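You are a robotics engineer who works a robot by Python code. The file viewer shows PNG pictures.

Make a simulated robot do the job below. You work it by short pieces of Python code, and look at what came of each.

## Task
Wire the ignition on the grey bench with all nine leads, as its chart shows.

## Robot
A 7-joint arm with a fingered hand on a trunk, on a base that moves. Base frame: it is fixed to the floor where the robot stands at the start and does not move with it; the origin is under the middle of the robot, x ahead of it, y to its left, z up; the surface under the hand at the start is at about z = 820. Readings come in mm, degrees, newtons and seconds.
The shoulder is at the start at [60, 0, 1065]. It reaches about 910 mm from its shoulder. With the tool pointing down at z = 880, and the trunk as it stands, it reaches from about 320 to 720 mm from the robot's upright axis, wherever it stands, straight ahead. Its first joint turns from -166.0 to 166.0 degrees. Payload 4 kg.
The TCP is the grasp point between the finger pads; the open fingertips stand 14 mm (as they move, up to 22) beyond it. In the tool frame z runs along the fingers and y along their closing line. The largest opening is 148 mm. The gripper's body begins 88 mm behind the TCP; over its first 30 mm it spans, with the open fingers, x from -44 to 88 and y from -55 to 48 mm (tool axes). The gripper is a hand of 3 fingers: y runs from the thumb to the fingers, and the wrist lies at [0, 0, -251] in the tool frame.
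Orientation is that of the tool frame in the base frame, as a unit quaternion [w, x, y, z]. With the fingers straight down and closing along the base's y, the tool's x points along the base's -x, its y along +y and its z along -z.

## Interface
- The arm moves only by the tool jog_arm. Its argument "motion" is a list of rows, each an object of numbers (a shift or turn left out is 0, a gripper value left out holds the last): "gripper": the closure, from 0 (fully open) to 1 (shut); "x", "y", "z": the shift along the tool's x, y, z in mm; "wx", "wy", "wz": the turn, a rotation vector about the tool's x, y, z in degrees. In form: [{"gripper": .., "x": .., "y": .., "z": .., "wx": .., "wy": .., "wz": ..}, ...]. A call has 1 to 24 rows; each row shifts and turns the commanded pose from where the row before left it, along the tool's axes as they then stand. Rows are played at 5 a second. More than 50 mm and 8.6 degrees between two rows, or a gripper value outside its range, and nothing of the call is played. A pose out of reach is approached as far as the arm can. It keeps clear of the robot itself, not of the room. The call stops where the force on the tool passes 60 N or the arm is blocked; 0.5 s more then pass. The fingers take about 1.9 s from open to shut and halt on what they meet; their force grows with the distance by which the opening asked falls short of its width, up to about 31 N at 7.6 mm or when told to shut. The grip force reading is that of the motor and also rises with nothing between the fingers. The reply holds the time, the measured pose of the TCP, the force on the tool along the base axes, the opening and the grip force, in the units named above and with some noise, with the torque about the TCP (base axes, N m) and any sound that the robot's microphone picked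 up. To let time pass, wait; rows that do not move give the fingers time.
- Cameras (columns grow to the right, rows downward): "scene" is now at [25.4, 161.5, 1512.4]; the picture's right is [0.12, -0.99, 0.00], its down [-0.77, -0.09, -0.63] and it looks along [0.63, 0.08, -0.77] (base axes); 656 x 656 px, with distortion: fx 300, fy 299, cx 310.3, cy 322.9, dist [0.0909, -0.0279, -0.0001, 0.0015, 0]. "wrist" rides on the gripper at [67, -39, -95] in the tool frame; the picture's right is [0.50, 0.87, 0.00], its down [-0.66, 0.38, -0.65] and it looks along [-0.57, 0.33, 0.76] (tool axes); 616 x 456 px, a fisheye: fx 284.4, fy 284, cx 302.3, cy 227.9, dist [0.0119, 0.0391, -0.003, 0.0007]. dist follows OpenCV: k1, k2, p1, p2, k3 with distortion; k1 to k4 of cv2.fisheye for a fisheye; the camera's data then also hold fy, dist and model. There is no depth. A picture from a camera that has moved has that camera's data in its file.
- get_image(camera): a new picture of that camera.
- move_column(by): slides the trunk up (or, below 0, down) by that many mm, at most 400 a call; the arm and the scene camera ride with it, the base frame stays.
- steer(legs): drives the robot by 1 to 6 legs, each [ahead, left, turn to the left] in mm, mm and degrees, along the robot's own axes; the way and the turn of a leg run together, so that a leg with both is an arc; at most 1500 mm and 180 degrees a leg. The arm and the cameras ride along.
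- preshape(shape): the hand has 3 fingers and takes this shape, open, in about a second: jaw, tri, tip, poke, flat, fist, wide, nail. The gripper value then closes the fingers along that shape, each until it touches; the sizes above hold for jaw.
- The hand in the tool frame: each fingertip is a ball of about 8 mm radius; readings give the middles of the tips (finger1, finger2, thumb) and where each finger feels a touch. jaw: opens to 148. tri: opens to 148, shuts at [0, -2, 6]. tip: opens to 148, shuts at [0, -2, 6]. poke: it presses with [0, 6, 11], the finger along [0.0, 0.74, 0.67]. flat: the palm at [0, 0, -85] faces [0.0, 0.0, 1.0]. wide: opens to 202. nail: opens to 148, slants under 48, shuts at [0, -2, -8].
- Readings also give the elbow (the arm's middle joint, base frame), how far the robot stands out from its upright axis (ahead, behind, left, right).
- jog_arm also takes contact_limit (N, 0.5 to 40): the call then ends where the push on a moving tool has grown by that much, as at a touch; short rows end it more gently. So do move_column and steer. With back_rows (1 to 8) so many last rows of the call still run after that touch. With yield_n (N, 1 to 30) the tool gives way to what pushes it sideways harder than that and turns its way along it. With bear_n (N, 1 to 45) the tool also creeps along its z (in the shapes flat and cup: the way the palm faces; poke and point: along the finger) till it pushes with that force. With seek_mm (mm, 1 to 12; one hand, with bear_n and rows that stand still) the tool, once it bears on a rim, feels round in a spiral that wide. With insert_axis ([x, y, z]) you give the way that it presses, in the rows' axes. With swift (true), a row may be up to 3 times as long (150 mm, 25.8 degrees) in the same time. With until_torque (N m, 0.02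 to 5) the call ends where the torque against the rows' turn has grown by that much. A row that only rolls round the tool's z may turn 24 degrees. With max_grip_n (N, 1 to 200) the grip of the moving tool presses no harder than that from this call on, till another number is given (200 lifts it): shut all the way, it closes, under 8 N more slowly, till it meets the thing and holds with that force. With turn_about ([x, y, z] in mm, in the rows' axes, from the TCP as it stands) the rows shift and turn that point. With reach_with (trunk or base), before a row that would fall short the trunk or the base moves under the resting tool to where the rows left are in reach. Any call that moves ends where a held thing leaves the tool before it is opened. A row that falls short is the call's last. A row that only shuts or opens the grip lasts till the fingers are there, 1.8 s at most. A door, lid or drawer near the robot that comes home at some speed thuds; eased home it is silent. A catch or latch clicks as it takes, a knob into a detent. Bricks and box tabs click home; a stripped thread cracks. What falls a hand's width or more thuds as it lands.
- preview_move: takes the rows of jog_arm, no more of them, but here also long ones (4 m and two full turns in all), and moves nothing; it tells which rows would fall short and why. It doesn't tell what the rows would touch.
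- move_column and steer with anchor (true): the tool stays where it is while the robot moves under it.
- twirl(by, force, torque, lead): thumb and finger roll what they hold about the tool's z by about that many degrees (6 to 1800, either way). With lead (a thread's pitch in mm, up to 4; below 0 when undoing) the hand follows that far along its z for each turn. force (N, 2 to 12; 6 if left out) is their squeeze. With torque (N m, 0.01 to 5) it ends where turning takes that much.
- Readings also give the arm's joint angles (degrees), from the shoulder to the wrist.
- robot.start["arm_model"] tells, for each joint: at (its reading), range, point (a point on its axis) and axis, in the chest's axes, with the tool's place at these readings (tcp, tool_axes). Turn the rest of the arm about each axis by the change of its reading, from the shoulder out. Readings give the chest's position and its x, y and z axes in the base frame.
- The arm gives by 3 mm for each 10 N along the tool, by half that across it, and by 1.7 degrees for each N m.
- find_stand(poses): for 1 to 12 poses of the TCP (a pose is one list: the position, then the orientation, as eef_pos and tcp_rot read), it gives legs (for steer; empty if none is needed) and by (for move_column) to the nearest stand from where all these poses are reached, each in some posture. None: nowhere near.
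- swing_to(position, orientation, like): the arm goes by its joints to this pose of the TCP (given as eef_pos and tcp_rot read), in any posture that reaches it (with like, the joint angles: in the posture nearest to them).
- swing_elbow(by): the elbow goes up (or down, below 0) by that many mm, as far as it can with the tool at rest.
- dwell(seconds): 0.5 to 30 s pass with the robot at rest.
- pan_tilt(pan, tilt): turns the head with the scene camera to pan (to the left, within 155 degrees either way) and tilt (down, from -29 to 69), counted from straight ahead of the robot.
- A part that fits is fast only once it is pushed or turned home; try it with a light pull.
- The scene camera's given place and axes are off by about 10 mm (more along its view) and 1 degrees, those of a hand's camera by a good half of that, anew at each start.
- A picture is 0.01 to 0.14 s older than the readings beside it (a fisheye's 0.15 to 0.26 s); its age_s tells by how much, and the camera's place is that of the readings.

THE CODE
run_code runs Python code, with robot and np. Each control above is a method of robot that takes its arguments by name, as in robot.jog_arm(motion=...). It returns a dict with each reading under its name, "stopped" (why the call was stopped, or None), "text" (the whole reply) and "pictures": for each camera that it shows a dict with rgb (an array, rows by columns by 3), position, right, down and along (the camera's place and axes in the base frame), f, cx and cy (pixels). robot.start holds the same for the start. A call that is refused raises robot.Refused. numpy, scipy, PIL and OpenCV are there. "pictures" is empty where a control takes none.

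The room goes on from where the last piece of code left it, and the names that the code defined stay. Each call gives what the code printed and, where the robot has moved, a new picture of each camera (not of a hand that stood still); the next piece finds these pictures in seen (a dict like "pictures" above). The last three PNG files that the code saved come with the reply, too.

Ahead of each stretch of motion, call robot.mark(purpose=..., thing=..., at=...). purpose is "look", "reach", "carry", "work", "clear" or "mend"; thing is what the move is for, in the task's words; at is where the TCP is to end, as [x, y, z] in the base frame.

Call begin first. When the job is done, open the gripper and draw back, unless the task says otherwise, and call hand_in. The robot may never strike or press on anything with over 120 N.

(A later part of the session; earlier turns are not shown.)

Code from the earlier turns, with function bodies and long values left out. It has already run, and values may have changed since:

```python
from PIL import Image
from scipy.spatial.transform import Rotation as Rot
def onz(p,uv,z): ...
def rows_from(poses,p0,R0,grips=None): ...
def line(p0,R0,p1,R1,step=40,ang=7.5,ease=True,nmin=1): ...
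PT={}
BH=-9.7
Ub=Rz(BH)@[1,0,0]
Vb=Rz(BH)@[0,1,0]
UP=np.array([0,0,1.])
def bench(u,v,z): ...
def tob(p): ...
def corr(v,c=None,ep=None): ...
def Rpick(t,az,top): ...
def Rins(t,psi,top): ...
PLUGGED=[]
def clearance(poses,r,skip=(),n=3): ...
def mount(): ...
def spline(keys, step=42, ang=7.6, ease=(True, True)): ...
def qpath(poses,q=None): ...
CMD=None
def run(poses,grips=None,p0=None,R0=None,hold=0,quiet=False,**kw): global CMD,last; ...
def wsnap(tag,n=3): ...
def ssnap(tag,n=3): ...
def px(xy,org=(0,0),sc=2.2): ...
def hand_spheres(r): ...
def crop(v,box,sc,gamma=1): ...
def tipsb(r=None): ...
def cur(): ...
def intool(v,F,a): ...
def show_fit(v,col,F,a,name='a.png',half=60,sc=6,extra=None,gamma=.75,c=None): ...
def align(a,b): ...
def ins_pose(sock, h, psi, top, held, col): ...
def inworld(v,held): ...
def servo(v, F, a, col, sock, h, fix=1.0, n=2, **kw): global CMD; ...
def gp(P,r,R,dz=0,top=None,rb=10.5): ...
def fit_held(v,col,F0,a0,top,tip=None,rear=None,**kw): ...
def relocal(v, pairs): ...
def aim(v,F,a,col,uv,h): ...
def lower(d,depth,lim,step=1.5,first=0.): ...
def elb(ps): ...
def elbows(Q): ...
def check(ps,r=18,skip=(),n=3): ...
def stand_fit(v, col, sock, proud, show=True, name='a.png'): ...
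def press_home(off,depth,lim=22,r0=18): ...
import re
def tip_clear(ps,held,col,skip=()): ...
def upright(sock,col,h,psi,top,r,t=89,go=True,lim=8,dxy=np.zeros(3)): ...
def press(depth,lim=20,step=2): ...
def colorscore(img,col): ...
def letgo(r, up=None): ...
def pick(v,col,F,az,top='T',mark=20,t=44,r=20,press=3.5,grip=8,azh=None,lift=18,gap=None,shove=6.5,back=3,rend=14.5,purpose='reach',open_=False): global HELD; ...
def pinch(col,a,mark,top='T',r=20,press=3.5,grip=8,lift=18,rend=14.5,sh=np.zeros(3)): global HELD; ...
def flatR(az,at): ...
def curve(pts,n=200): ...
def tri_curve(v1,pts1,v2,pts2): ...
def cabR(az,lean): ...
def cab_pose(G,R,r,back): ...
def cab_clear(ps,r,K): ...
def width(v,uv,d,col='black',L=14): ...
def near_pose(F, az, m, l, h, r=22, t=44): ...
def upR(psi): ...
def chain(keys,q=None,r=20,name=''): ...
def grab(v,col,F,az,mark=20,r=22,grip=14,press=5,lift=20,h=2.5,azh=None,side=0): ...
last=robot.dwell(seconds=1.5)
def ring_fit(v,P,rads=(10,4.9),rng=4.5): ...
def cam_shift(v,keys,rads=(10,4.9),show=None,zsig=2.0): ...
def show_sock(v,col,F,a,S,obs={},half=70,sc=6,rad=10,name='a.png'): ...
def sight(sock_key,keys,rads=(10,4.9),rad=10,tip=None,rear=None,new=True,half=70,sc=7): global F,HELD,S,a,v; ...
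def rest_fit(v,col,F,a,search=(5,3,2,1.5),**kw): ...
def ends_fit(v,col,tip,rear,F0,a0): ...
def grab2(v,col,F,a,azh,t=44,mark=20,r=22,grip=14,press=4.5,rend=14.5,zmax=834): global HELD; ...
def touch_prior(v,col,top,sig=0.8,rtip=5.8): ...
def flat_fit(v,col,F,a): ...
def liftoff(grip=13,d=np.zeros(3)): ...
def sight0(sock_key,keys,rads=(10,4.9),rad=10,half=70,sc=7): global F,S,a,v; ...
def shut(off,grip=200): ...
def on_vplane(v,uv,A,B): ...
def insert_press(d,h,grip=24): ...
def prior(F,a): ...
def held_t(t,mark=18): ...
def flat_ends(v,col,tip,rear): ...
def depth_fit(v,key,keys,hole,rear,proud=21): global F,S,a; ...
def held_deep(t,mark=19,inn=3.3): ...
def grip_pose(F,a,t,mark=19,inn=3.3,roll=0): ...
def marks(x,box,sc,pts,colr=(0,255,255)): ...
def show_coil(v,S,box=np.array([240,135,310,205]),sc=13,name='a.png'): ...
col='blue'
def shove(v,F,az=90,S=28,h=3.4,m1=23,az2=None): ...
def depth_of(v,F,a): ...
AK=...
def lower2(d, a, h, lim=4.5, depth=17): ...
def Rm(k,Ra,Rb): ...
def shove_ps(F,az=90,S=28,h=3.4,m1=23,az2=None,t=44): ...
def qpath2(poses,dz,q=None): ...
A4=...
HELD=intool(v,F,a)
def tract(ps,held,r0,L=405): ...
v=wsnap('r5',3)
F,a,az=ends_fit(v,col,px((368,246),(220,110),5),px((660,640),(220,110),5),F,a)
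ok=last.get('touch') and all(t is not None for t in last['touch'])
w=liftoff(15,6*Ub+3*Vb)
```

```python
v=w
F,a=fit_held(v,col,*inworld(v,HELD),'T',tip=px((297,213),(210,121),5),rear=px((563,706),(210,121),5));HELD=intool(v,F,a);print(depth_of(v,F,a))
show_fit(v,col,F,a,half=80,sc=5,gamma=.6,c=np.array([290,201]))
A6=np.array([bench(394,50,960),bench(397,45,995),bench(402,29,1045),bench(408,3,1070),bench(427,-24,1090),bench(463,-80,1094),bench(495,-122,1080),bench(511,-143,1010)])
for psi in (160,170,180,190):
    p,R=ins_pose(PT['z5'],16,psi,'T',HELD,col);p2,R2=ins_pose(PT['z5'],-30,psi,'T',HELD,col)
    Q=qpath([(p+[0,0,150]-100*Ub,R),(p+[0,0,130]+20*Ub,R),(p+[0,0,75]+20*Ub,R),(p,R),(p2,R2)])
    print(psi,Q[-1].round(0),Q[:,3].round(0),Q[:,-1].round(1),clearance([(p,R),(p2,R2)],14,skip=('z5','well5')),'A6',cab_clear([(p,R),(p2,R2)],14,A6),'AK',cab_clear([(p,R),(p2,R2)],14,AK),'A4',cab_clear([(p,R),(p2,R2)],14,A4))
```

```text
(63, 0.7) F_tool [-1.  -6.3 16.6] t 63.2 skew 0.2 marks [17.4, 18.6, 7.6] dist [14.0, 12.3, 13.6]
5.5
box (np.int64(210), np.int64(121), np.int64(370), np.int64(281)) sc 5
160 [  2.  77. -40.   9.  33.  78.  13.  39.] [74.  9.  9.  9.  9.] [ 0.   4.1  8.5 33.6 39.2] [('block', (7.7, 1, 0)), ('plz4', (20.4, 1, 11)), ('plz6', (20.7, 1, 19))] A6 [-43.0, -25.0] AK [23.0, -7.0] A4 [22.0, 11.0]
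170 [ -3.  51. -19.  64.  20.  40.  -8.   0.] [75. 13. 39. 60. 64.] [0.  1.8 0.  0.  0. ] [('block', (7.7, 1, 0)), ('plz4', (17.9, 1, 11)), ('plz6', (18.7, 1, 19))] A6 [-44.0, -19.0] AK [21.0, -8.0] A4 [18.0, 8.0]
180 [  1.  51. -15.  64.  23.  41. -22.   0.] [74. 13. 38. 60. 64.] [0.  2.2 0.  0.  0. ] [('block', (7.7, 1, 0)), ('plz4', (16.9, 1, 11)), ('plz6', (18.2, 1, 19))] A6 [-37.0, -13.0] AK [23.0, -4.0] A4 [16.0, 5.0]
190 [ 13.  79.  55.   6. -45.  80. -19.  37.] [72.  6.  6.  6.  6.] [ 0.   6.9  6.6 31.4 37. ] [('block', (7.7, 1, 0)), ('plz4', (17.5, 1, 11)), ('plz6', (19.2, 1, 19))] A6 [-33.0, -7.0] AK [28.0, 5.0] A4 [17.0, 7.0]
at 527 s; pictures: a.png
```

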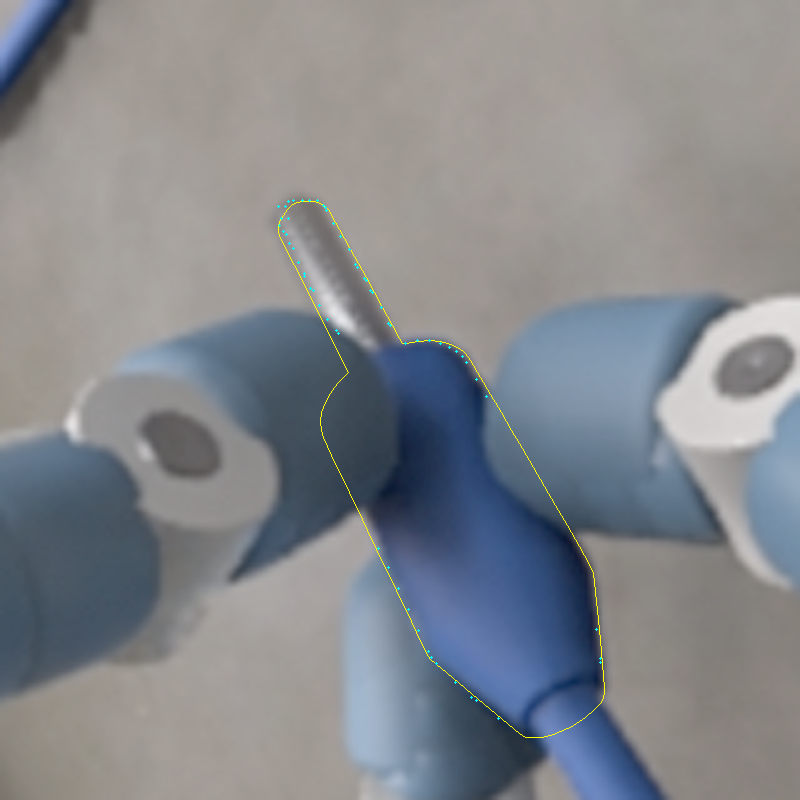

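```python
p0,R0=CMD;psi=176
pe,Re=ins_pose(PT['z5'],70,psi,'T',HELD,col)
Rt=Rins(55,BH+178,'T')
keys=[(p0,R0),(bench(160,-72,960),Rm(.35,R0,Rt)),(bench(205,-25,1090),Rm(.8,R0,Rt)),(bench(275,35,1185),Rt),(bench(370,68,1200),Rt),(bench(460,52,1175),Rt),(bench(520,5,1135),Rt),(bench(536,-48,1088),Rm(.2,Rt,Re)),(pe+16*Ub+[0,0,20]+4*Vb,Rm(.7,Rt,Re)),(pe+8*Ub,Re)]
ps=spline(keys,step=42,ang=7.8);check(ps,14);print(qpath(ps)[:,[3,7]].round(0).T)
for nm,K in (('A6',A6),('AK',AK),('A4',A4)): print(nm,cab_clear(ps,14,K))
def pin_clear(ps,held,K):
    C=curve(K,120);return [int(min(np.linalg.norm(p+R@(held[0]+s_*held[1])-C,axis=1).min() for s_ in (0,15,30))) for p,R in ps]
for nm,K in (('A6',A6),('AK',AK),('A4',A4)): print('pin',nm,pin_clear(ps,HELD,K))
print('dist',[int(np.linalg.norm(p+R@(HELD[0]-36*HELD[1])-PT['c5']-[0,0,36])) for p,R in ps])
S_=hand_spheres(14)
for p,R in ps[-8:]: print(tob(p).round(0),tob(S_[4,:3]@R.T+p).round(0))
```

```text
n 23 q end [ 4. 48. -8. 50. 10. 56. -8.  0.] qmin [-19.  -9. -22.  47.  -8.  47. -25.] qmax [  4.  48.  -8. 117.  10.  73.  12.   0.] pole min 286.0 end 410.0 elbow [ 477.  182. 1262.]
[('board', (24.2, 20, 8)), ('table', (43.5, 0, 8)), ('plz4', (79.4, 22, 0))]
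[[103. 106. 108. 110. 112. 114. 116. 117. 117. 114. 109. 106.  98.  89.  80.  72.  64.  56.  50.  48.  47.  49.  50.]
 [  0.   0.   0.   0.   0.   0.   0.   0.   0.   0.   0.   0.   0.   0.   0.   0.   0.   0.   0.   0.   0.   0.   0.]]
A6 [89.0, 112.0, 143.0, 173.0, 185.0, 195.0, 193.0, 193.0, 184.0, 175.0, 170.0, 163.0, 148.0, 137.0, 128.0, 111.0, 98.0, 82.0, 56.0, 28.0, 10.0, -9.0, -7.0]
AK [56.0, 68.0, 95.0, 124.0, 141.0, 144.0, 149.0, 153.0, 152.0, 137.0, 127.0, 118.0, 105.0, 100.0, 97.0, 93.0, 82.0, 74.0, 72.0, 72.0, 67.0, 50.0, 45.0]
A4 [70.0, 95.0, 123.0, 142.0, 144.0, 143.0, 143.0, 146.0, 141.0, 134.0, 130.0, 124.0, 110.0, 94.0, 80.0, 63.0, 49.0, 41.0, 39.0, 45.0, 30.0, 31.0, 33.0]
pin A6 [328, 310, 293, 276, 262, 249, 235, 217, 200, 181, 163, 146, 126, 113, 104, 95, 92, 96, 98, 89, 80, 69, 64]
pin AK [259, 242, 225, 211, 201, 194, 189, 185, 172, 151, 127, 104, 84, 75, 79, 88, 106, 129, 146, 155, 166, 165, 163]
pin A4 [275, 256, 237, 220, 206, 194, 182, 170, 153, 136, 120, 103, 81, 64, 51, 36, 26, 25, 32, 44, 58, 62, 61]
dist [300, 285, 271, 260, 252, 248, 247, 248, 251, 257, 265, 269, 264, 262, 261, 259, 260, 265, 271, 274, 277, 270, 262]
[ 427.   63. 1188.] [ 361.   65. 1197.]
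[ 463.   51. 1174.] [ 398.   53. 1182.]
[ 496.   32. 1157.] [ 430.   34. 1166.]
[ 520.    6. 1136.] [ 454.    8. 1145.]
[ 530.  -25. 1111.] [ 465.  -22. 1121.]
[ 536.  -53. 1082.] [ 471.  -50. 1094.]
[ 526.  -75. 1049.] [ 462.  -71. 1065.]
[ 518.  -78. 1030.] [ 455.  -74. 1049.]
at 527 s; pictures: none, as the robot has not moved
```

```python
keys=[(p0,R0),(bench(160,-72,960),Rm(.35,R0,Rt)),(bench(205,-25,1090),Rm(.8,R0,Rt)),(bench(275,35,1185),Rt),(bench(370,68,1200),Rt),(bench(460,52,1178),Rt),(bench(522,5,1137),Rt),(bench(539,-46,1088),Rm(.15,Rt,Re)),(pe+24*Ub+[0,0,22]+4*Vb,Rm(.55,Rt,Re)),(pe+12*Ub,Re)]
ps=spline(keys,step=42,ang=7.8);Q=qpath(ps);print(Q[:,3].min(),Q[:,7].max(),clearance(ps,14))
assert Q[:,7].max()<1 and Q[:,3].min()>30
robot.mark(purpose='carry',thing='blue lead 5 to cylinder 5',at=list(ps[-1][0]))
run(ps,hold=2)
v=wsnap('z5a',3)
show_fit(v,col,*inworld(v,HELD),half=80,sc=5,gamma=.6,c=np.array([290,201]))
Image.fromarray(crop(v,(0,0,616,456),2,0.8)).save('b.png')
```

```text
46.21396760287274 0.07555155678957028 [('board', (20.8, 20, 8)), ('table', (43.6, 0, 8)), ('plz4', (79.4, 22, 0))]
t 532.5 stop None p [ 897.1   43.8 1032.9] F [-0.5, -0.8, -0.4] M [0.01, 0.0, 0.01] w 19.5 ff 14.6 tips [[12.1, 6.3, 4.2], [-10.5, 5.6, 3.6], [0.2, -13.0, 4.3]] q [6, 49, -5, 47, 7, 57, -6] {'mean force': [0.36, -0.12, 0.17], 'touch': [[8.6, 3.5, 2.7], [-6.5, 4.1, 3.5], [1.0, -7.9, 5.4]]}
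   err [-0.1 -1.6  2.5] [-0.06 -0.08 -0.17]
box (np.int64(210), np.int64(121), np.int64(370), np.int64(281)) sc 5
at 533 s; pictures: scene, wrist, a.png, b.png
```

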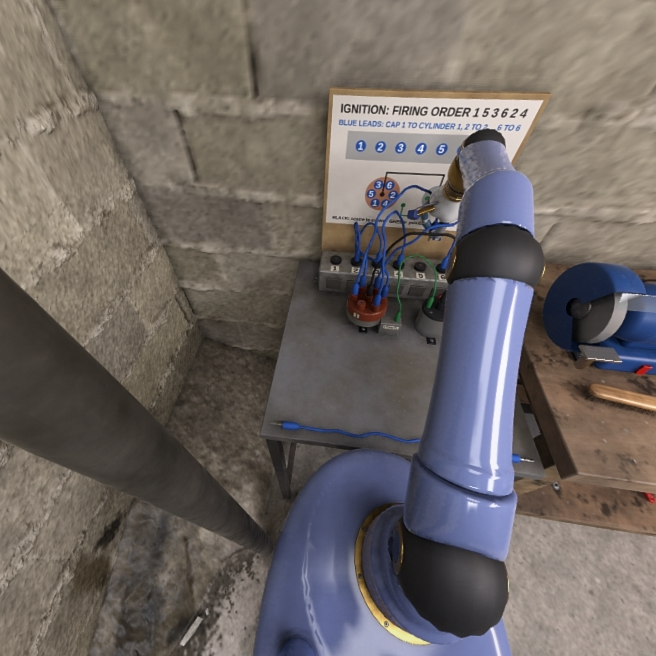

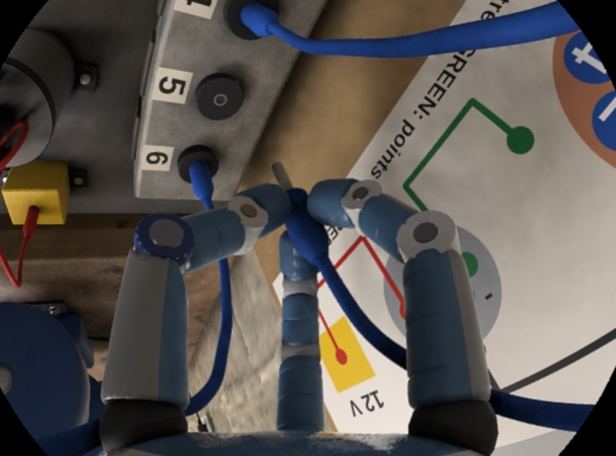

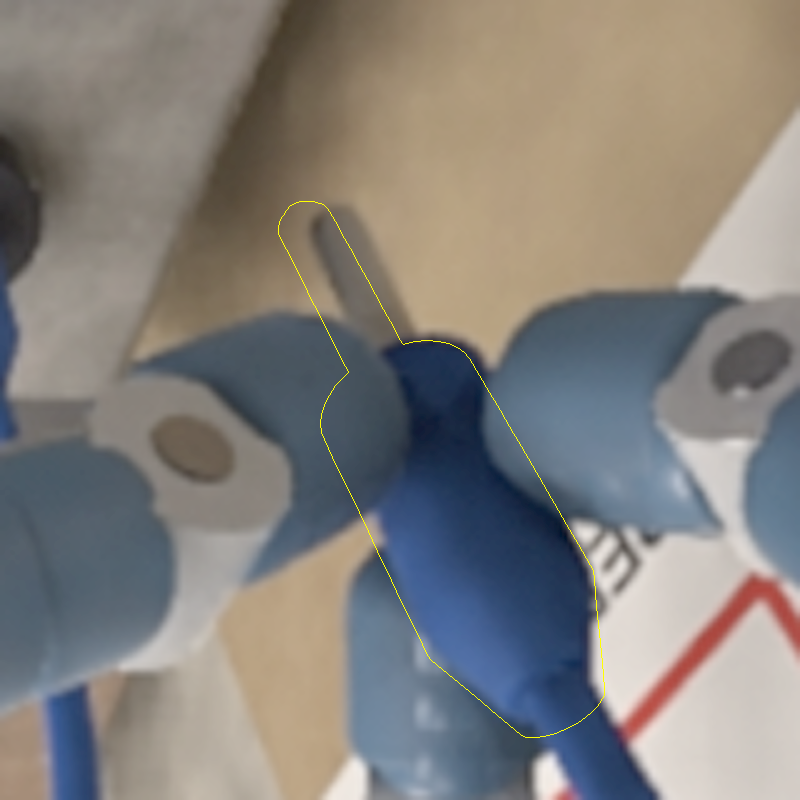

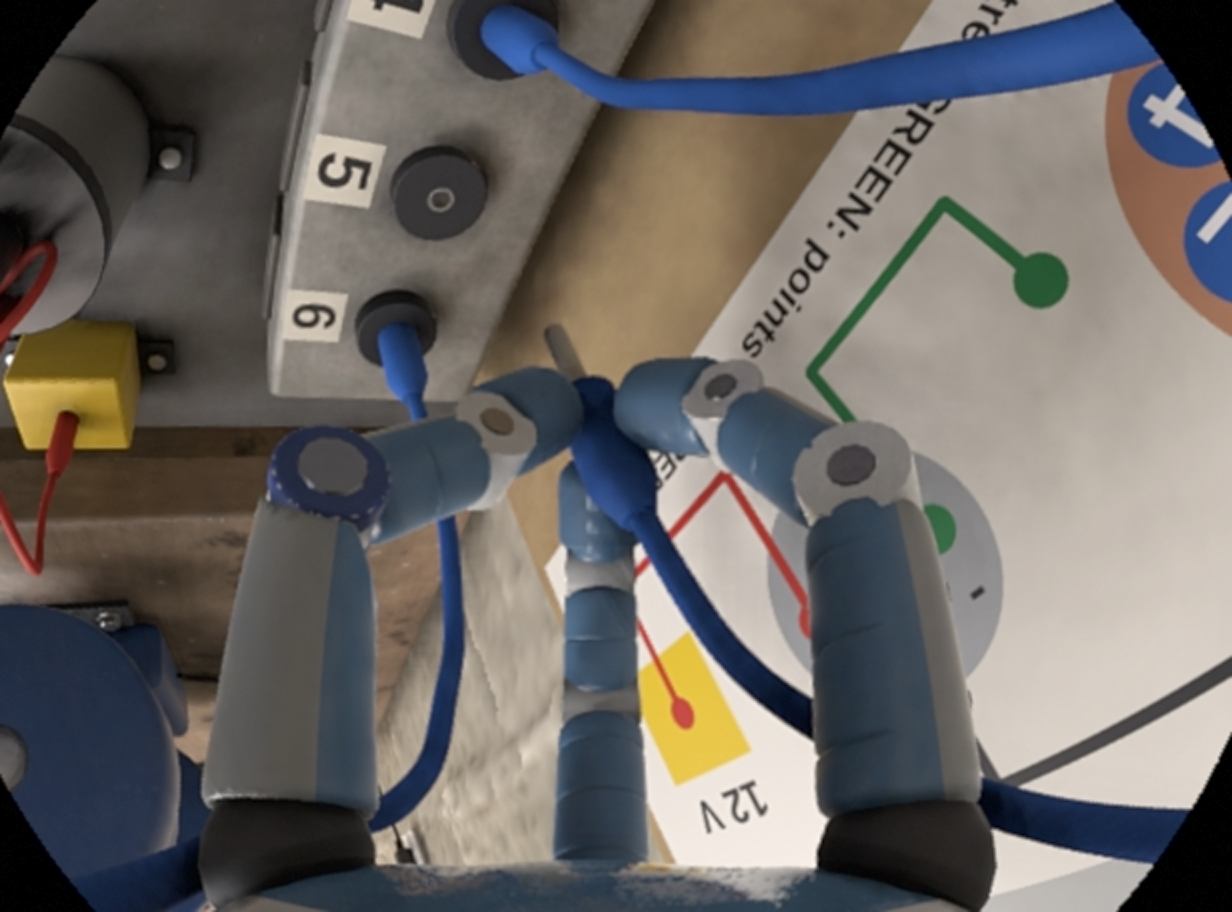

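```python
F,a=fit_held(v,col,*inworld(v,HELD),'T',tip=px((333,220),(210,121),5),rear=px((556,683),(210,121),5));HELD=intool(v,F,a);print(depth_of(v,F,a),a)
show_fit(v,col,F,a,half=80,sc=5,gamma=.6,c=np.array([290,201]))
sh,obs=cam_shift(v,['z5'],(4.8,3.4));print(sh,obs)
S=onz(corr(v),obs['z5'],PT['z5'][2]+.5);print(F+30*a-S)
p0,R0=v['tcp'],v['R'];A=align(a,-UP);p1=S+UP*16+A@(p0-(F+30*a));R1=A@R0
ps=line(p0,R0,p1,R1,step=16,ang=4,ease=True);Q=qpath(ps+[(p1-[0,0,50],R1)]);print(Q[:,[3,7]].round(1).T,clearance(ps+[(p1-[0,0,46],R1)],14,skip=('z5','well5')))
```

```text
(80, 0.47) F_tool [-1.2 -4.7 18.8] t 68.6 skew 1.4 marks [17.9, 17.6, 10.5] dist [13.7, 10.5, 13.1]
4.4 [ 0.09 -0.04 -1.  ]
box (np.int64(210), np.int64(121), np.int64(370), np.int64(281)) sc 5
z5 [-2.1 -0.6] 13.8 | 
shift [-2.1 -0.6 -0.1] res [ 0. -0.]
[-2.06 -0.62 -0.07] {'z5': array([219.89,  99.5 ])}
[18.93 -5.4  70.97]
[[48.  48.9 49.7 50.2 50.5 55.4]
 [ 0.   0.2  0.2  0.2  0.   0.1]] [('block', (10.7, 5, 0)), ('plz6', (17.4, 5, 19)), ('plz4', (20.2, 5, 11))]
at 533 s; pictures: a.png
```

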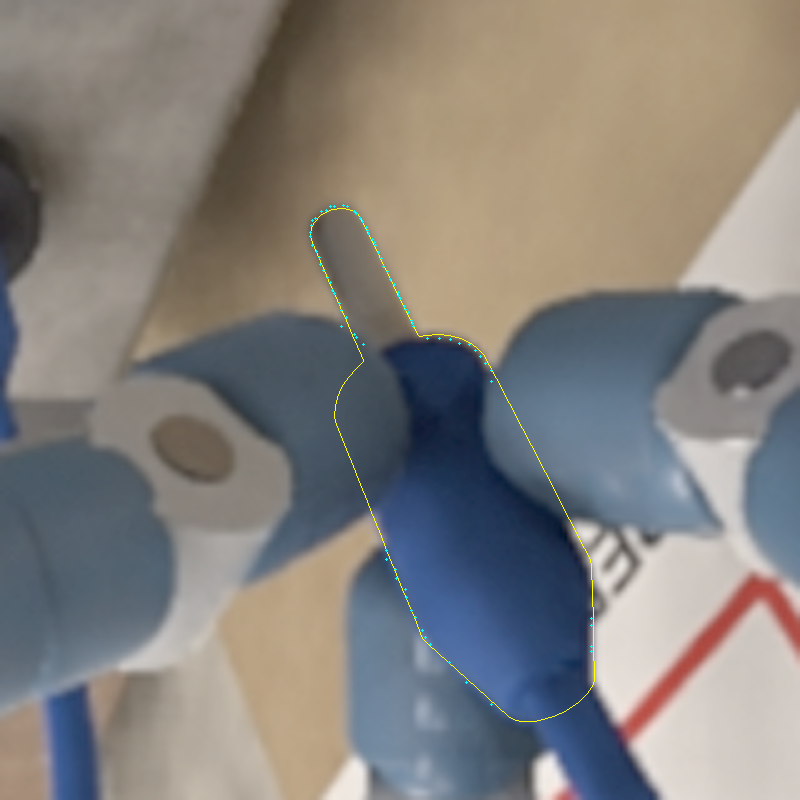

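```python
run(ps,None,p0,R0,hold=2)
def sightz(key):
    global v,F,a,S
    v=wsnap('s',4);sh,obs=cam_shift(v,[key],(4.8,3.4));F,a=inworld(v,HELD);S=onz(corr(v),obs[key],PT[key][2]+0.5);print('tip-S',(F+30*a-S).round(1),a.round(2));show_sock(v,col,F,a,S,obs,half=70,sc=7,rad=17)
sightz('z5');Image.fromarray(crop(v,(220,130,380,290),6,.5)).save('b.png')
```

```text
t 534.1 stop None p [882.5  48.2 976. ] F [-1.1, 0.0, 1.2] M [-0.05, 0.01, 0.0] w 19.3 ff 14.7 tips [[12.1, 6.3, 4.2], [-10.5, 5.6, 3.6], [0.2, -13.0, 4.3]] q [6, 52, -4, 51, 8, 56, -7] {'mean force': [-0.82, 0.1, 0.65], 'touch': [[8.1, 2.6, 3.1], [-6.2, 5.8, 4.0], [1.4, -7.2, 5.9]]}
   err [ 0.1  1.1 -2.4] [-0.14 -0.3   0.07]
z5 [-3.2 -1. ] 15.2 | 
shift [-3.1 -1.1 -0.1] res [ 0. -0.]
tip-S [ 1.5  1.4 13.6] [ 0.01 -0.   -1.  ]
box (np.int64(209), np.int64(106), np.int64(349), np.int64(246)) 7
at 534 s; pictures: scene, wrist, a.png, b.png
```

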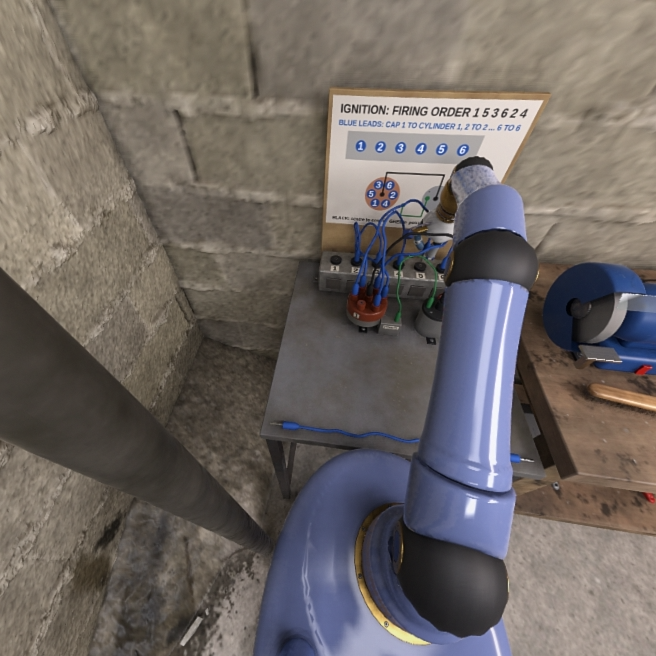

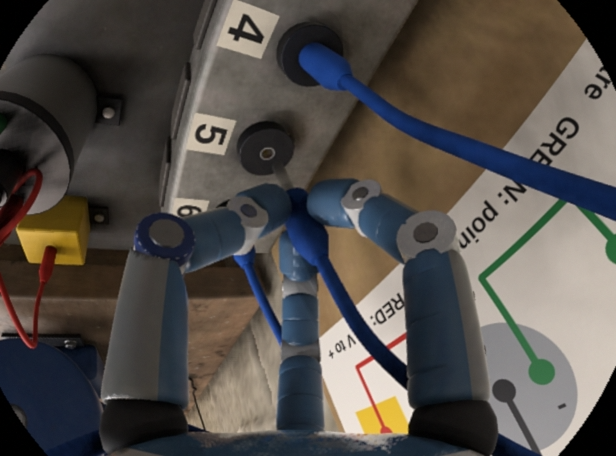

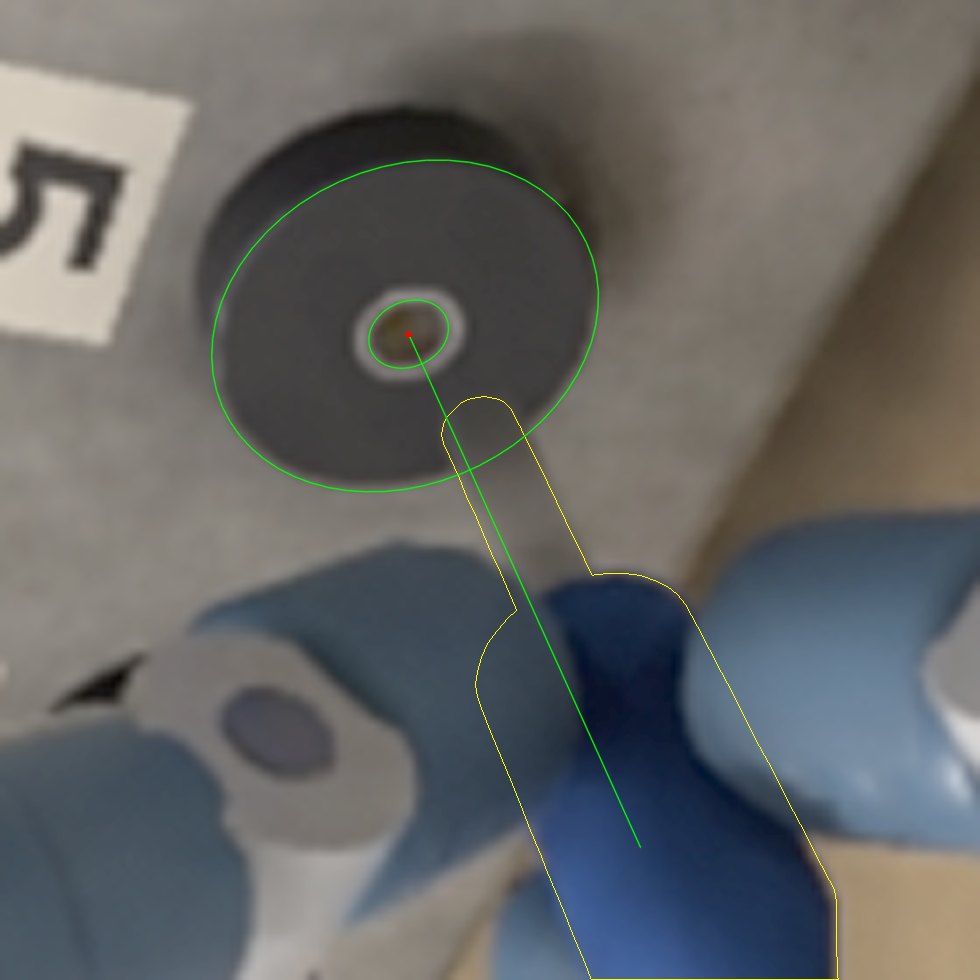

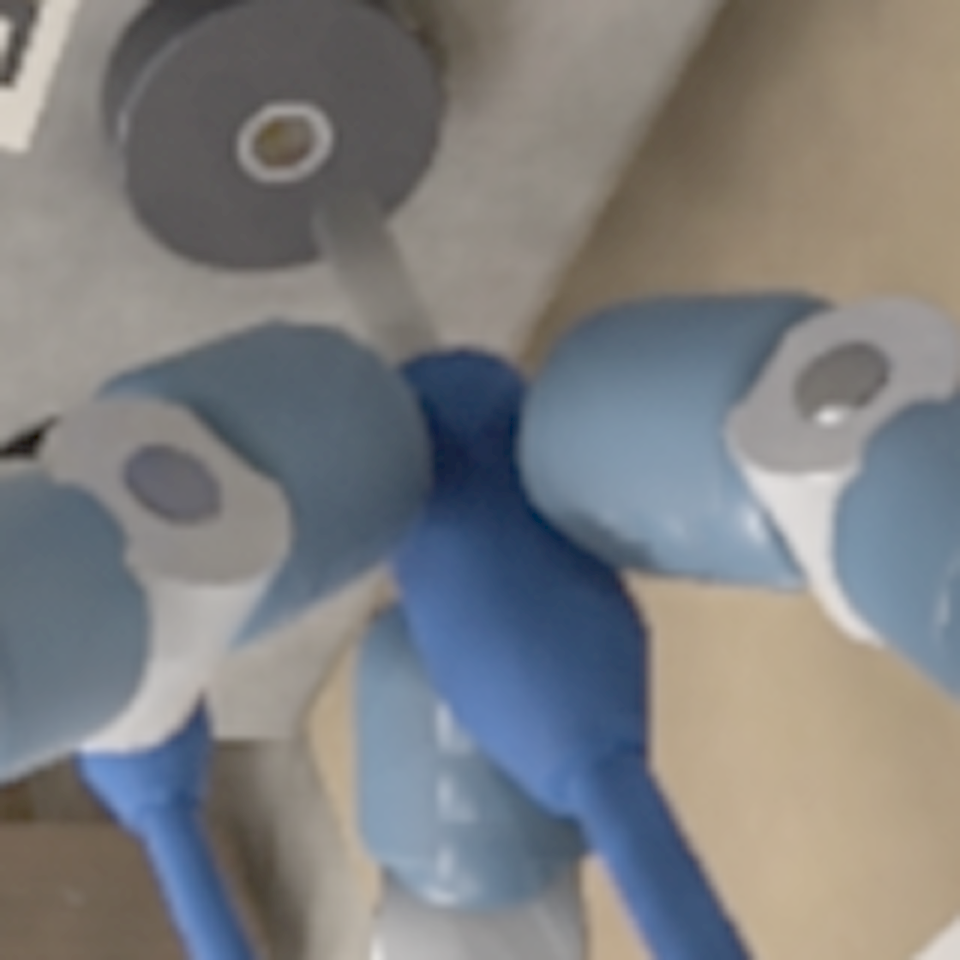

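```python
servo(v,F,a,col,S,3.5,fix=0,hold=2)
sightz('z5')
```

```text
t 534.9 stop None p [880.4  47.6 967.6] F [-0.8, 0.0, 0.9] M [-0.03, 0.02, 0.0] w 19.3 ff 15.2 tips [[12.1, 6.3, 4.2], [-10.5, 5.6, 3.6], [0.2, -13.0, 4.3]] q [6, 51, -4, 53, 8, 54, -7] {'mean force': [0.09, 0.12, 0.08], 'touch': [[7.8, 2.9, 2.2], [-5.6, 5.2, 2.9], [1.7, -8.4, 5.3]]}
   err [-0.6  0.8  1.7] [0.06 0.1  0.02]
z5 [-2.1 -1.8] 12.3 | 
shift [-2.1 -1.7  0.1] res [ 0. -0.]
tip-S [-1.7  1.6  5.1] [ 0. -0. -1.]
box (np.int64(213), np.int64(110), np.int64(353), np.int64(250)) 7
at 535 s; pictures: scene, wrist, a.png
```

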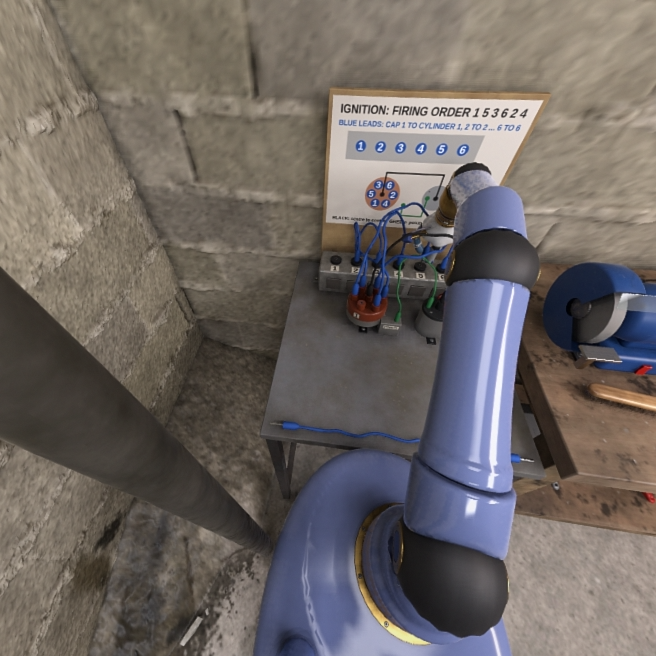

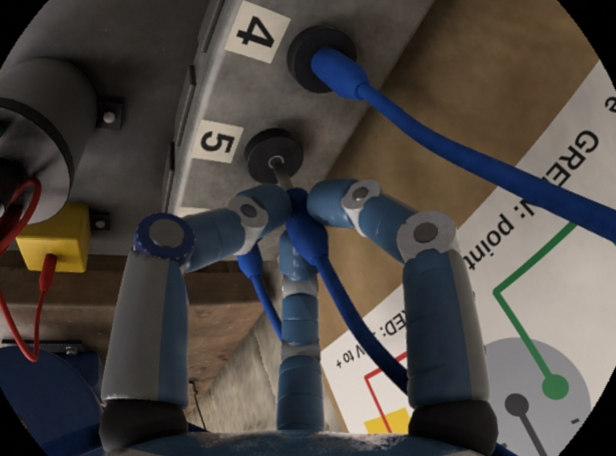

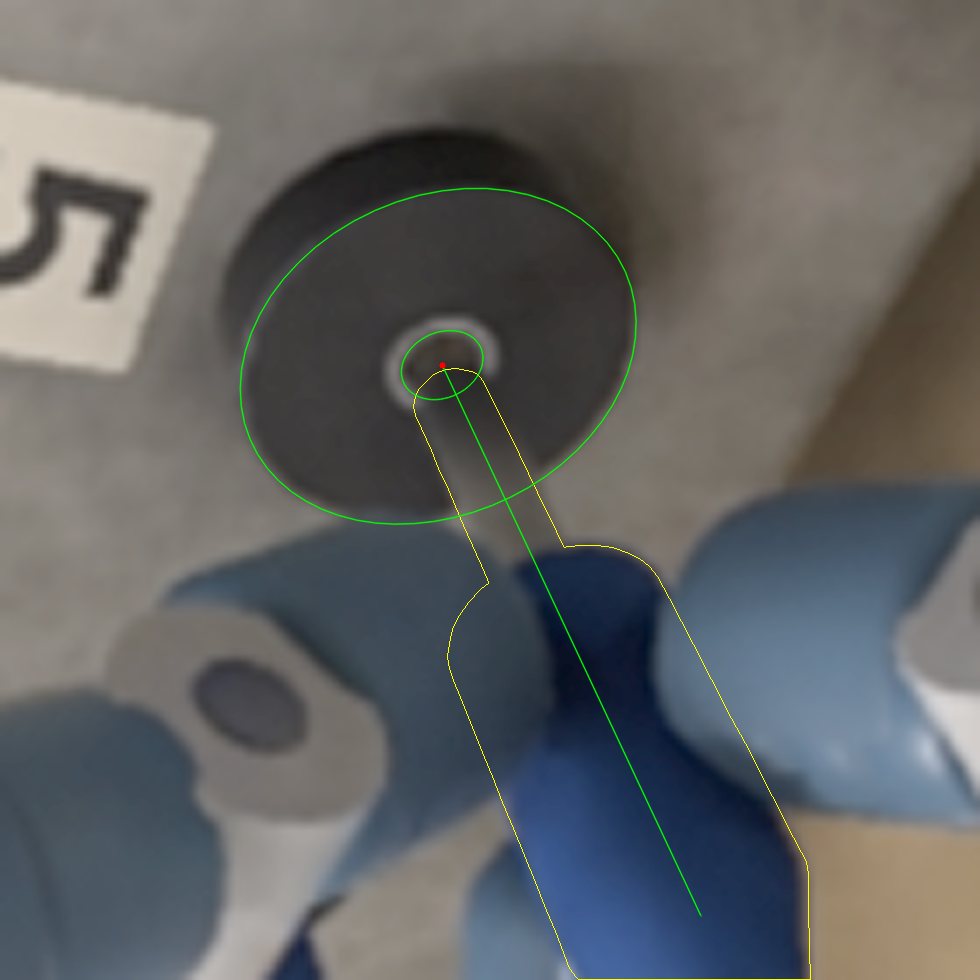

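```python
robot.mark(purpose='work',thing='blue lead 5: press the plug into cylinder 5',at=list(cur()[0]-[0,0,35]))
r_=insert_press(np.array([1.7,-1.7,0]),5.1)
print(r_,last['force'],last.get('touch'),tipsb())
v=wsnap('z5p',3);Image.fromarray(crop(v,(200,110,400,310),5,.5)).save('a.png')
```

```text
t 537.8 stop stopped in row 12: the force on the tool changed by as much as was asked; the commanded pose now lies on the row's line, as far along as the tool got p [882.8  47.1 951.1] F [-1.1, 0.0, 1.7] M [-0.06, 0.02, -0.02] w 18.6 ff 14.8 tips [[11.7, 4.8, 3.2], [-10.5, 5.6, 3.6], [0.2, -13.0, 4.3]] q [6, 53, -4, 54, 8, 52, -8] {'touch': [[8.1, 2.9, 2.6], [-5.7, 5.4, 2.9], [0.6, -7.7, 5.6]], 'stopped in row 12': "the force on the tool changed by as much as was asked; the commanded pose now lies on the row's line, as far along as the tool got"}
   err [0.9 0.7 5.5] [ 0.03  0.03 -0.01]
moved [  2.6  -0.3 -16.8]
in by 11.7
t 540.4 stop None p [880.8  45.3 930.8] F [-0.3, 0.5, 12.4] M [-0.03, 0.0, -0.03] w 18.4 ff 23.4 tips [[11.8, 6.7, 3.7], [-10.8, 6.4, 3.0], [0.0, -10.5, 2.6]] q [7, 53, -4, 56, 8, 49, -8] {'touch': [[8.3, 4.8, 3.1], [-6.3, 6.2, 3.4], [1.2, -6.5, 4.8]], 'heard': 'snap'}
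   err [-1.5 -0.9  7.9] [-0.11 -0.41  0.03]
HEARD snap moved [ -1.7  -2.  -20.3]
snap [-0.3, 0.5, 12.4] [[8.3, 4.8, 3.1], [-6.3, 6.2, 3.4], [1.2, -6.5, 4.8]] [array([514.7, -69.9, 930.2]), array([512.5, -92.4, 930.2]), array([497.5, -80.4, 924.5])]
at 540 s; pictures: scene, wrist, a.png
```

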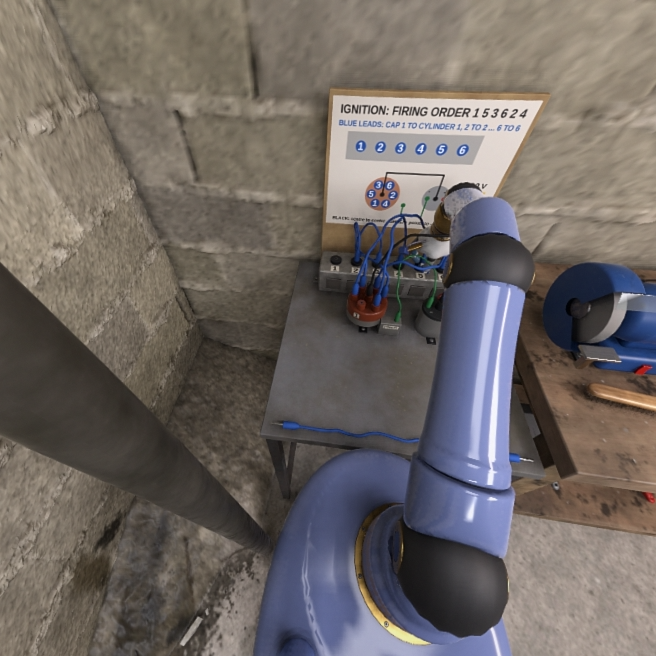

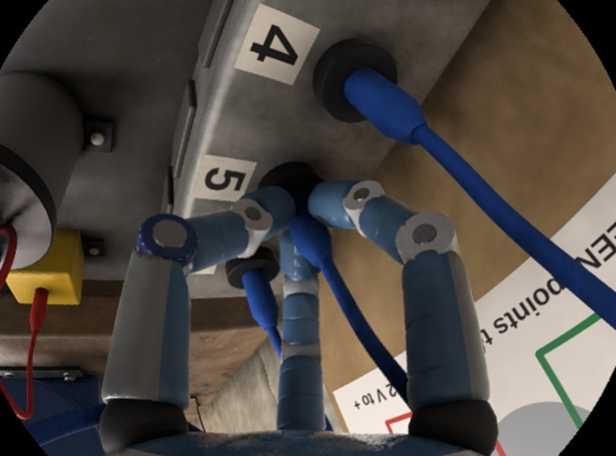

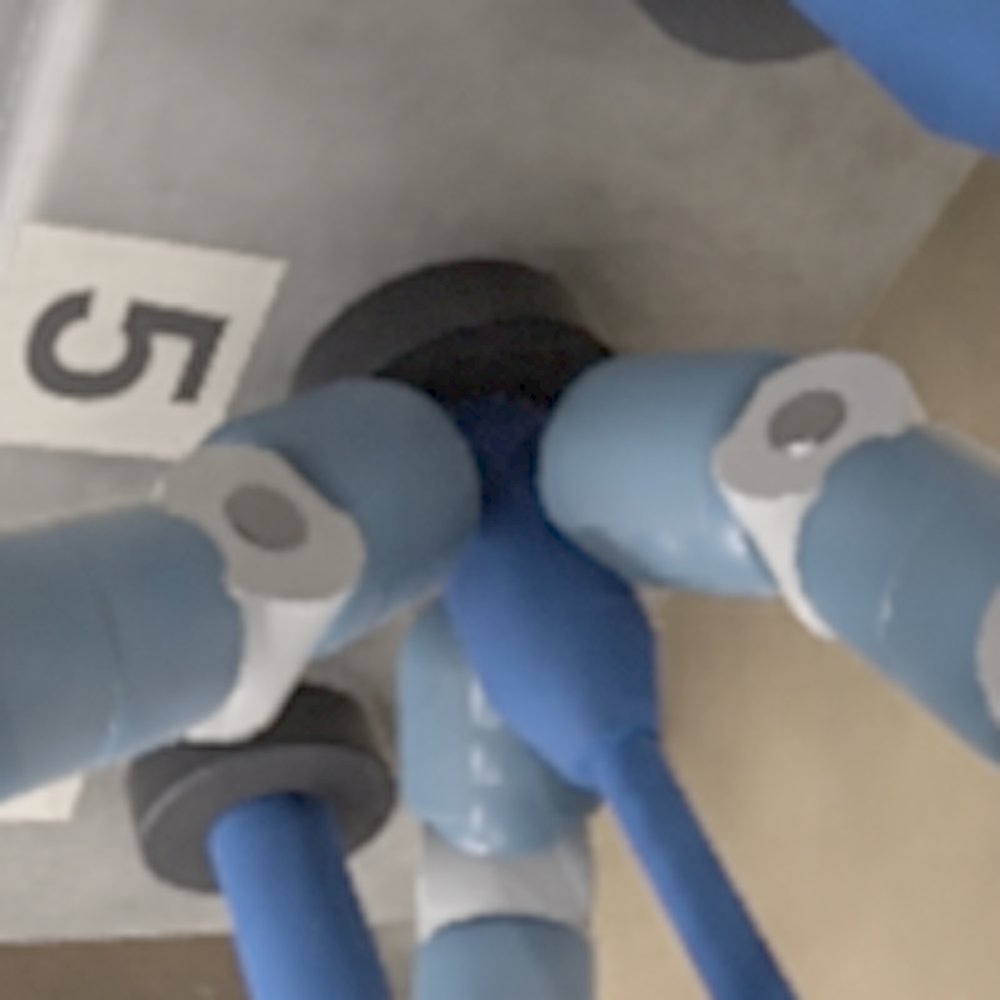

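```python
PLUGGED.append('z5')
def pq(p,R):
    x,y,z,w_=Rot.from_matrix(R).as_quat();return [float(t) for t in np.r_[p,w_,x,y,z]]
Rg=Rpick(44,BH+90,'T');pg=gp(bench(20,223,826),22,Rg,0,'T')
Hf=held_t(46,21)
pc,Rc=ins_pose(PT['c1'],0,125,'T',Hf,col);pz,Rz_=ins_pose(PT['z1'],-30,170,'T',HELD,col)
for P in ([pq(pg,Rg),pq(pg+[0,0,30],Rg)],[pq(pg,Rg),pq(pg+[0,0,30],Rg),pq(pc,Rc),pq(pz,Rz_)]):
    print(robot.find_stand(poses=P)['text'][:400])
for dz in (120,140,160,180):
    q0=np.array([0,30,10,140,90,38,8.])
    Q=qpath2([(pg+[0,0,25]+40*Ub,Rg),(pg+[0,0,25],Rg),(pg,Rg)],dz,q0);print(dz,Q[1:].round(0))
    Q=qpath2([(pc,Rc)],dz,np.array([-50,45,-35,80,-23,63,96.]));print('   c1',Q.round(0))
    Q=qpath2([(pz+[0,0,110],Rz_),(pz,Rz_)],dz,np.array([-10,45,-10,70,0,40,10.]));print('   z1',Q.round(0))
```

```text
legs: [[-75.0, 0.0, 0.0]]
by: 0.0
legs: None
by: None
120 [[ -0.  54.   8. 141. 107.  41. -19.  22.]
 [ -2.  58.   8. 145. 122.  46. -34.   0.]]
   c1 [[-56.  51. -37. 102. -29.  34. 110.   0.]]
   z1 [[-20.  60. -11.  46.   2.  55.  25.   0.]
 [-20.  68. -11.  49.   2.  43.  27.   0.]]
140 [[ -3.  57.   8. 145. 122.  45. -33.   0.]
 [ -3.  63.   7. 142. 123.  47. -36.   0.]]
   c1 [[-56.  54. -37. 101. -28.  32. 112.   0.]]
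   z1 [[-20.  61. -11.  47.   2.  52.  26.   0.]
 [-20.  70. -11.  49.   2.  42.  27.   0.]]
160 [[ -3.  61.   7. 143. 123.  47. -35.   0.]
 [ -4.  67.   6. 140. 124.  48. -37.   0.]]
   c1 [[-56.  57. -37. 101. -28.  31. 113.   0.]]
   z1 [[-20.  62. -11.  48.   2.  50.  26.   0.]
 [-20.  72. -11.  48.   2.  40.  27.   0.]]
180 [[ -3.  66.   7. 141. 124.  47. -37.   0.]
 [ -4.  70.   6. 137. 124.  48. -39.   0.]]
   c1 [[-56.  60. -37. 100. -27.  29. 115.   0.]]
   z1 [[-20.  64. -11.  49.   2.  48.  26.   0.]
 [-20.  75. -11.  47.   2.  39.  28.   0.]]
at 540 s; pictures: scene, wrist
```

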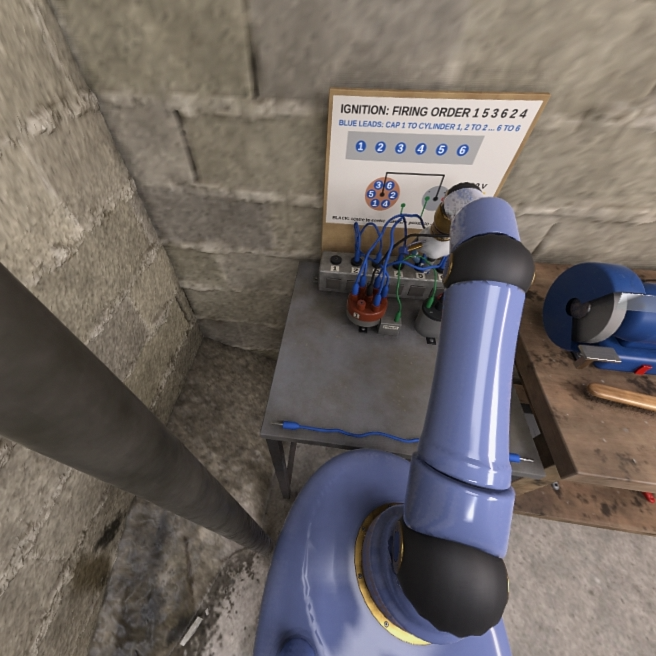

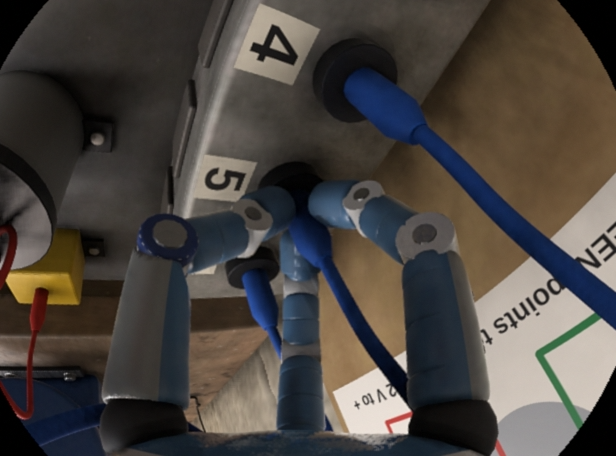

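```python
p0,R0=cur()
def prev(pg,Rg,via=True):
    ps=[(bench(400,0,1170),R0),(bench(190,140,1040),Rm(.6,R0,Rg)),(pg+[0,0,70]+25*Ub,Rg),(pg,Rg)]
    rows=rows_from(ps,p0,R0,None)
    t=robot.preview_move(motion=rows)['text'];return re.sub(r'\[\[.*\]\]','',t)[:600]
for az_ in (90,100,105,110):
    Rg=Rpick(44,BH+az_,'T');pg=gp(bench(20,223,826),22,Rg,0,'T');print(az_,prev(pg,Rg))
print([k for k in robot.start.keys()]);print(robot.start['text'][:1500])
```

```text
90 would fall short: row 3, 4 (row 3: joint 4 at its end (1 is at the shoulder); short by 20.0 mm and 4.0 degrees; the last pose is in reach with the trunk moved by -200.0 mm; with reach_with the robot looks for a place from which the rows are in reach)
fingertips at the last pose, as now bent (base frame): 
100 would fall short: row 4 (row 4: joint 4 at its end (1 is at the shoulder); short by 39.0 mm and 0.0 degrees; the last pose is in reach with the trunk moved by 50.0 mm; with reach_with the robot looks for a place from which the rows are in reach)
fingertips at the last pose, as now bent (base frame): 
105 every row is in reach
fingertips at the last pose, as now bent (base frame): 
110 every row is in reach
fingertips at the last pose, as now bent (base frame): 
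['stopped', 'text', 'clock', 'eef_pos', 'tcp_rot', 'force', 'moment', 'gripper_width', 'finger_force', 'shape', 'fingertips', 'joint angles', 'elbow', 'trunk travel left (down, up)', 'robot x, y, heading', 'stands out', 'chest position', 'chest axes', 'head pan, tilt', 'pictures', 'arm_model']
clock: 0.0
eef_pos: [408.6, 227.8, 1125.9]
tcp_rot: [0.001, 0.0, 1.0, -0.001]
force: [-0.2, 0.1, 0.2]
moment: [0.0, 0.01, -0.01]
gripper_width: 147.9
finger_force: 0.0
shape: jaw
fingertips: [[70.6, 41.7, 6.1], [-71.2, 40.7, 6.4], [0.7, -81.9, 5.6]]
joint angles: [-45.0, 9.7, -13.9, 89.4, 2.3, 81.2, -59.0]
elbow: [131.9, 58.5, 1391.3]
trunk travel left (down, up): [-500.0, 90.0]
robot x, y, heading: [0.3, -1.7, 0.3]
stands out: [492.0, 285.0, 336.0, 261.0]
chest position: [0.4, 0.1, 1064.0]
chest axes: [[1.0, 0.0, 0.0], [0.0, 1.0, -0.0001], [0.0, 0.0001, 1.0]]
head pan, tilt: [6.9, 50.7]
at 540 s; pictures: scene, wrist
```

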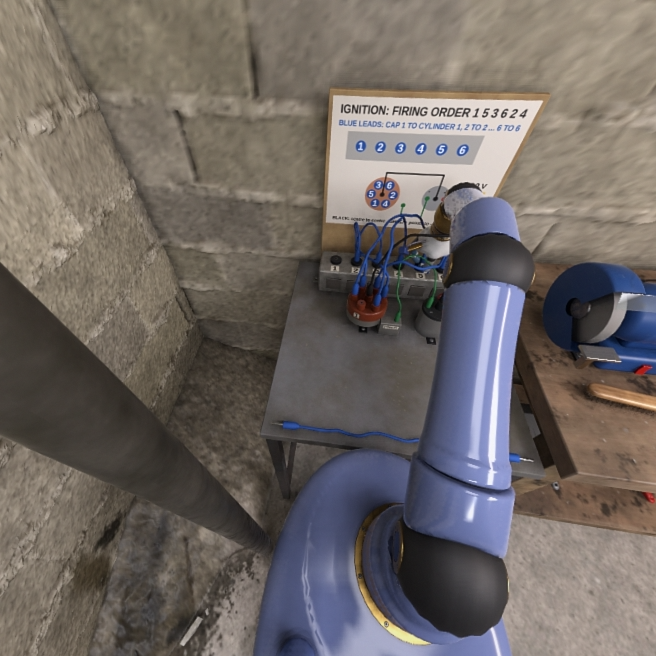

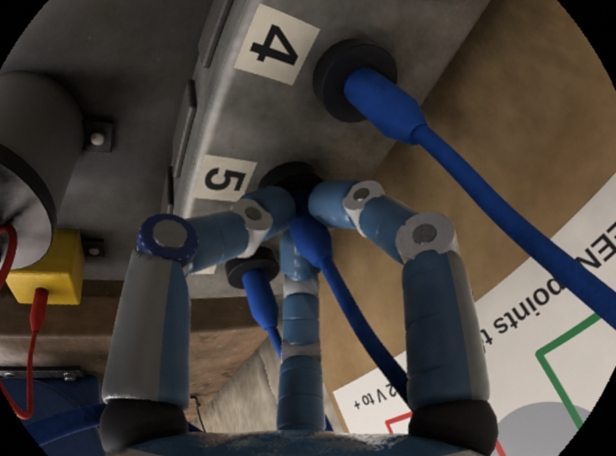

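```python
p0,R0=cur()
robot.mark(purpose='clear',thing='blue lead 5',at=list(p0+[0,0,210]-32*Ub))
p1,R1=letgo(23)
p1=cur()[0]
ps=[(p1+[0,0,z]-d*Ub-e*Vb,R1) for z,d,e in ((10,0,0),(24,0,0),(44,3,0),(70,12,3),(100,24,6),(122,32,7))]
check(ps,23,skip=('z5','plz5','well5'))
run(ps,None,p1,R1)
print(last['trunk travel left (down, up)'])
up=min(88,last['trunk travel left (down, up)'][1]-1)
last=robot.move_column(by=float(up));CMD=None;print(last['stopped'],last['force'],last['chest position'],last['trunk travel left (down, up)'])
v=wsnap('z5c',2);s=ssnap('z5c',3)
Image.fromarray(crop(s,(300,180,500,380),5,0.8)).save('a.png')
```

```text
n 6 q end [ 7. 42. -4. 55.  7. 61. -8.  0.] qmin [ 7. 42. -4. 53.  7. 50. -8.] qmax [ 7. 53. -4. 55.  8. 61. -7.  0.] pole min 404.0 end 404.0 elbow [ 452.  175. 1291.]
[('block', (18.0, 0, 0)), ('plz6', (18.1, 0, 18)), ('plz4', (24.1, 0, 10))]
t 543.5 stop None p [ 851.7   43.4 1046. ] F [1.0, 1.4, -10.3] M [-0.33, -0.08, -0.07] w 29.7 ff 0.0 tips [[19.8, 8.9, 6.3], [-19.8, 11.6, 5.4], [-0.5, -23.0, 6.4]] q [7, 43, -4, 55, 7, 61, -8] {}
   err [ 2.8 -0.1 -9.2] [-0.34  0.33 -0.1 ]
[-500.0, 90.0]
None [0.1, -0.8, -0.7] [152.3, 264.5, 1151.3] [-588.0, 2.0]
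at 545 s; pictures: scene, wrist, a.png
```

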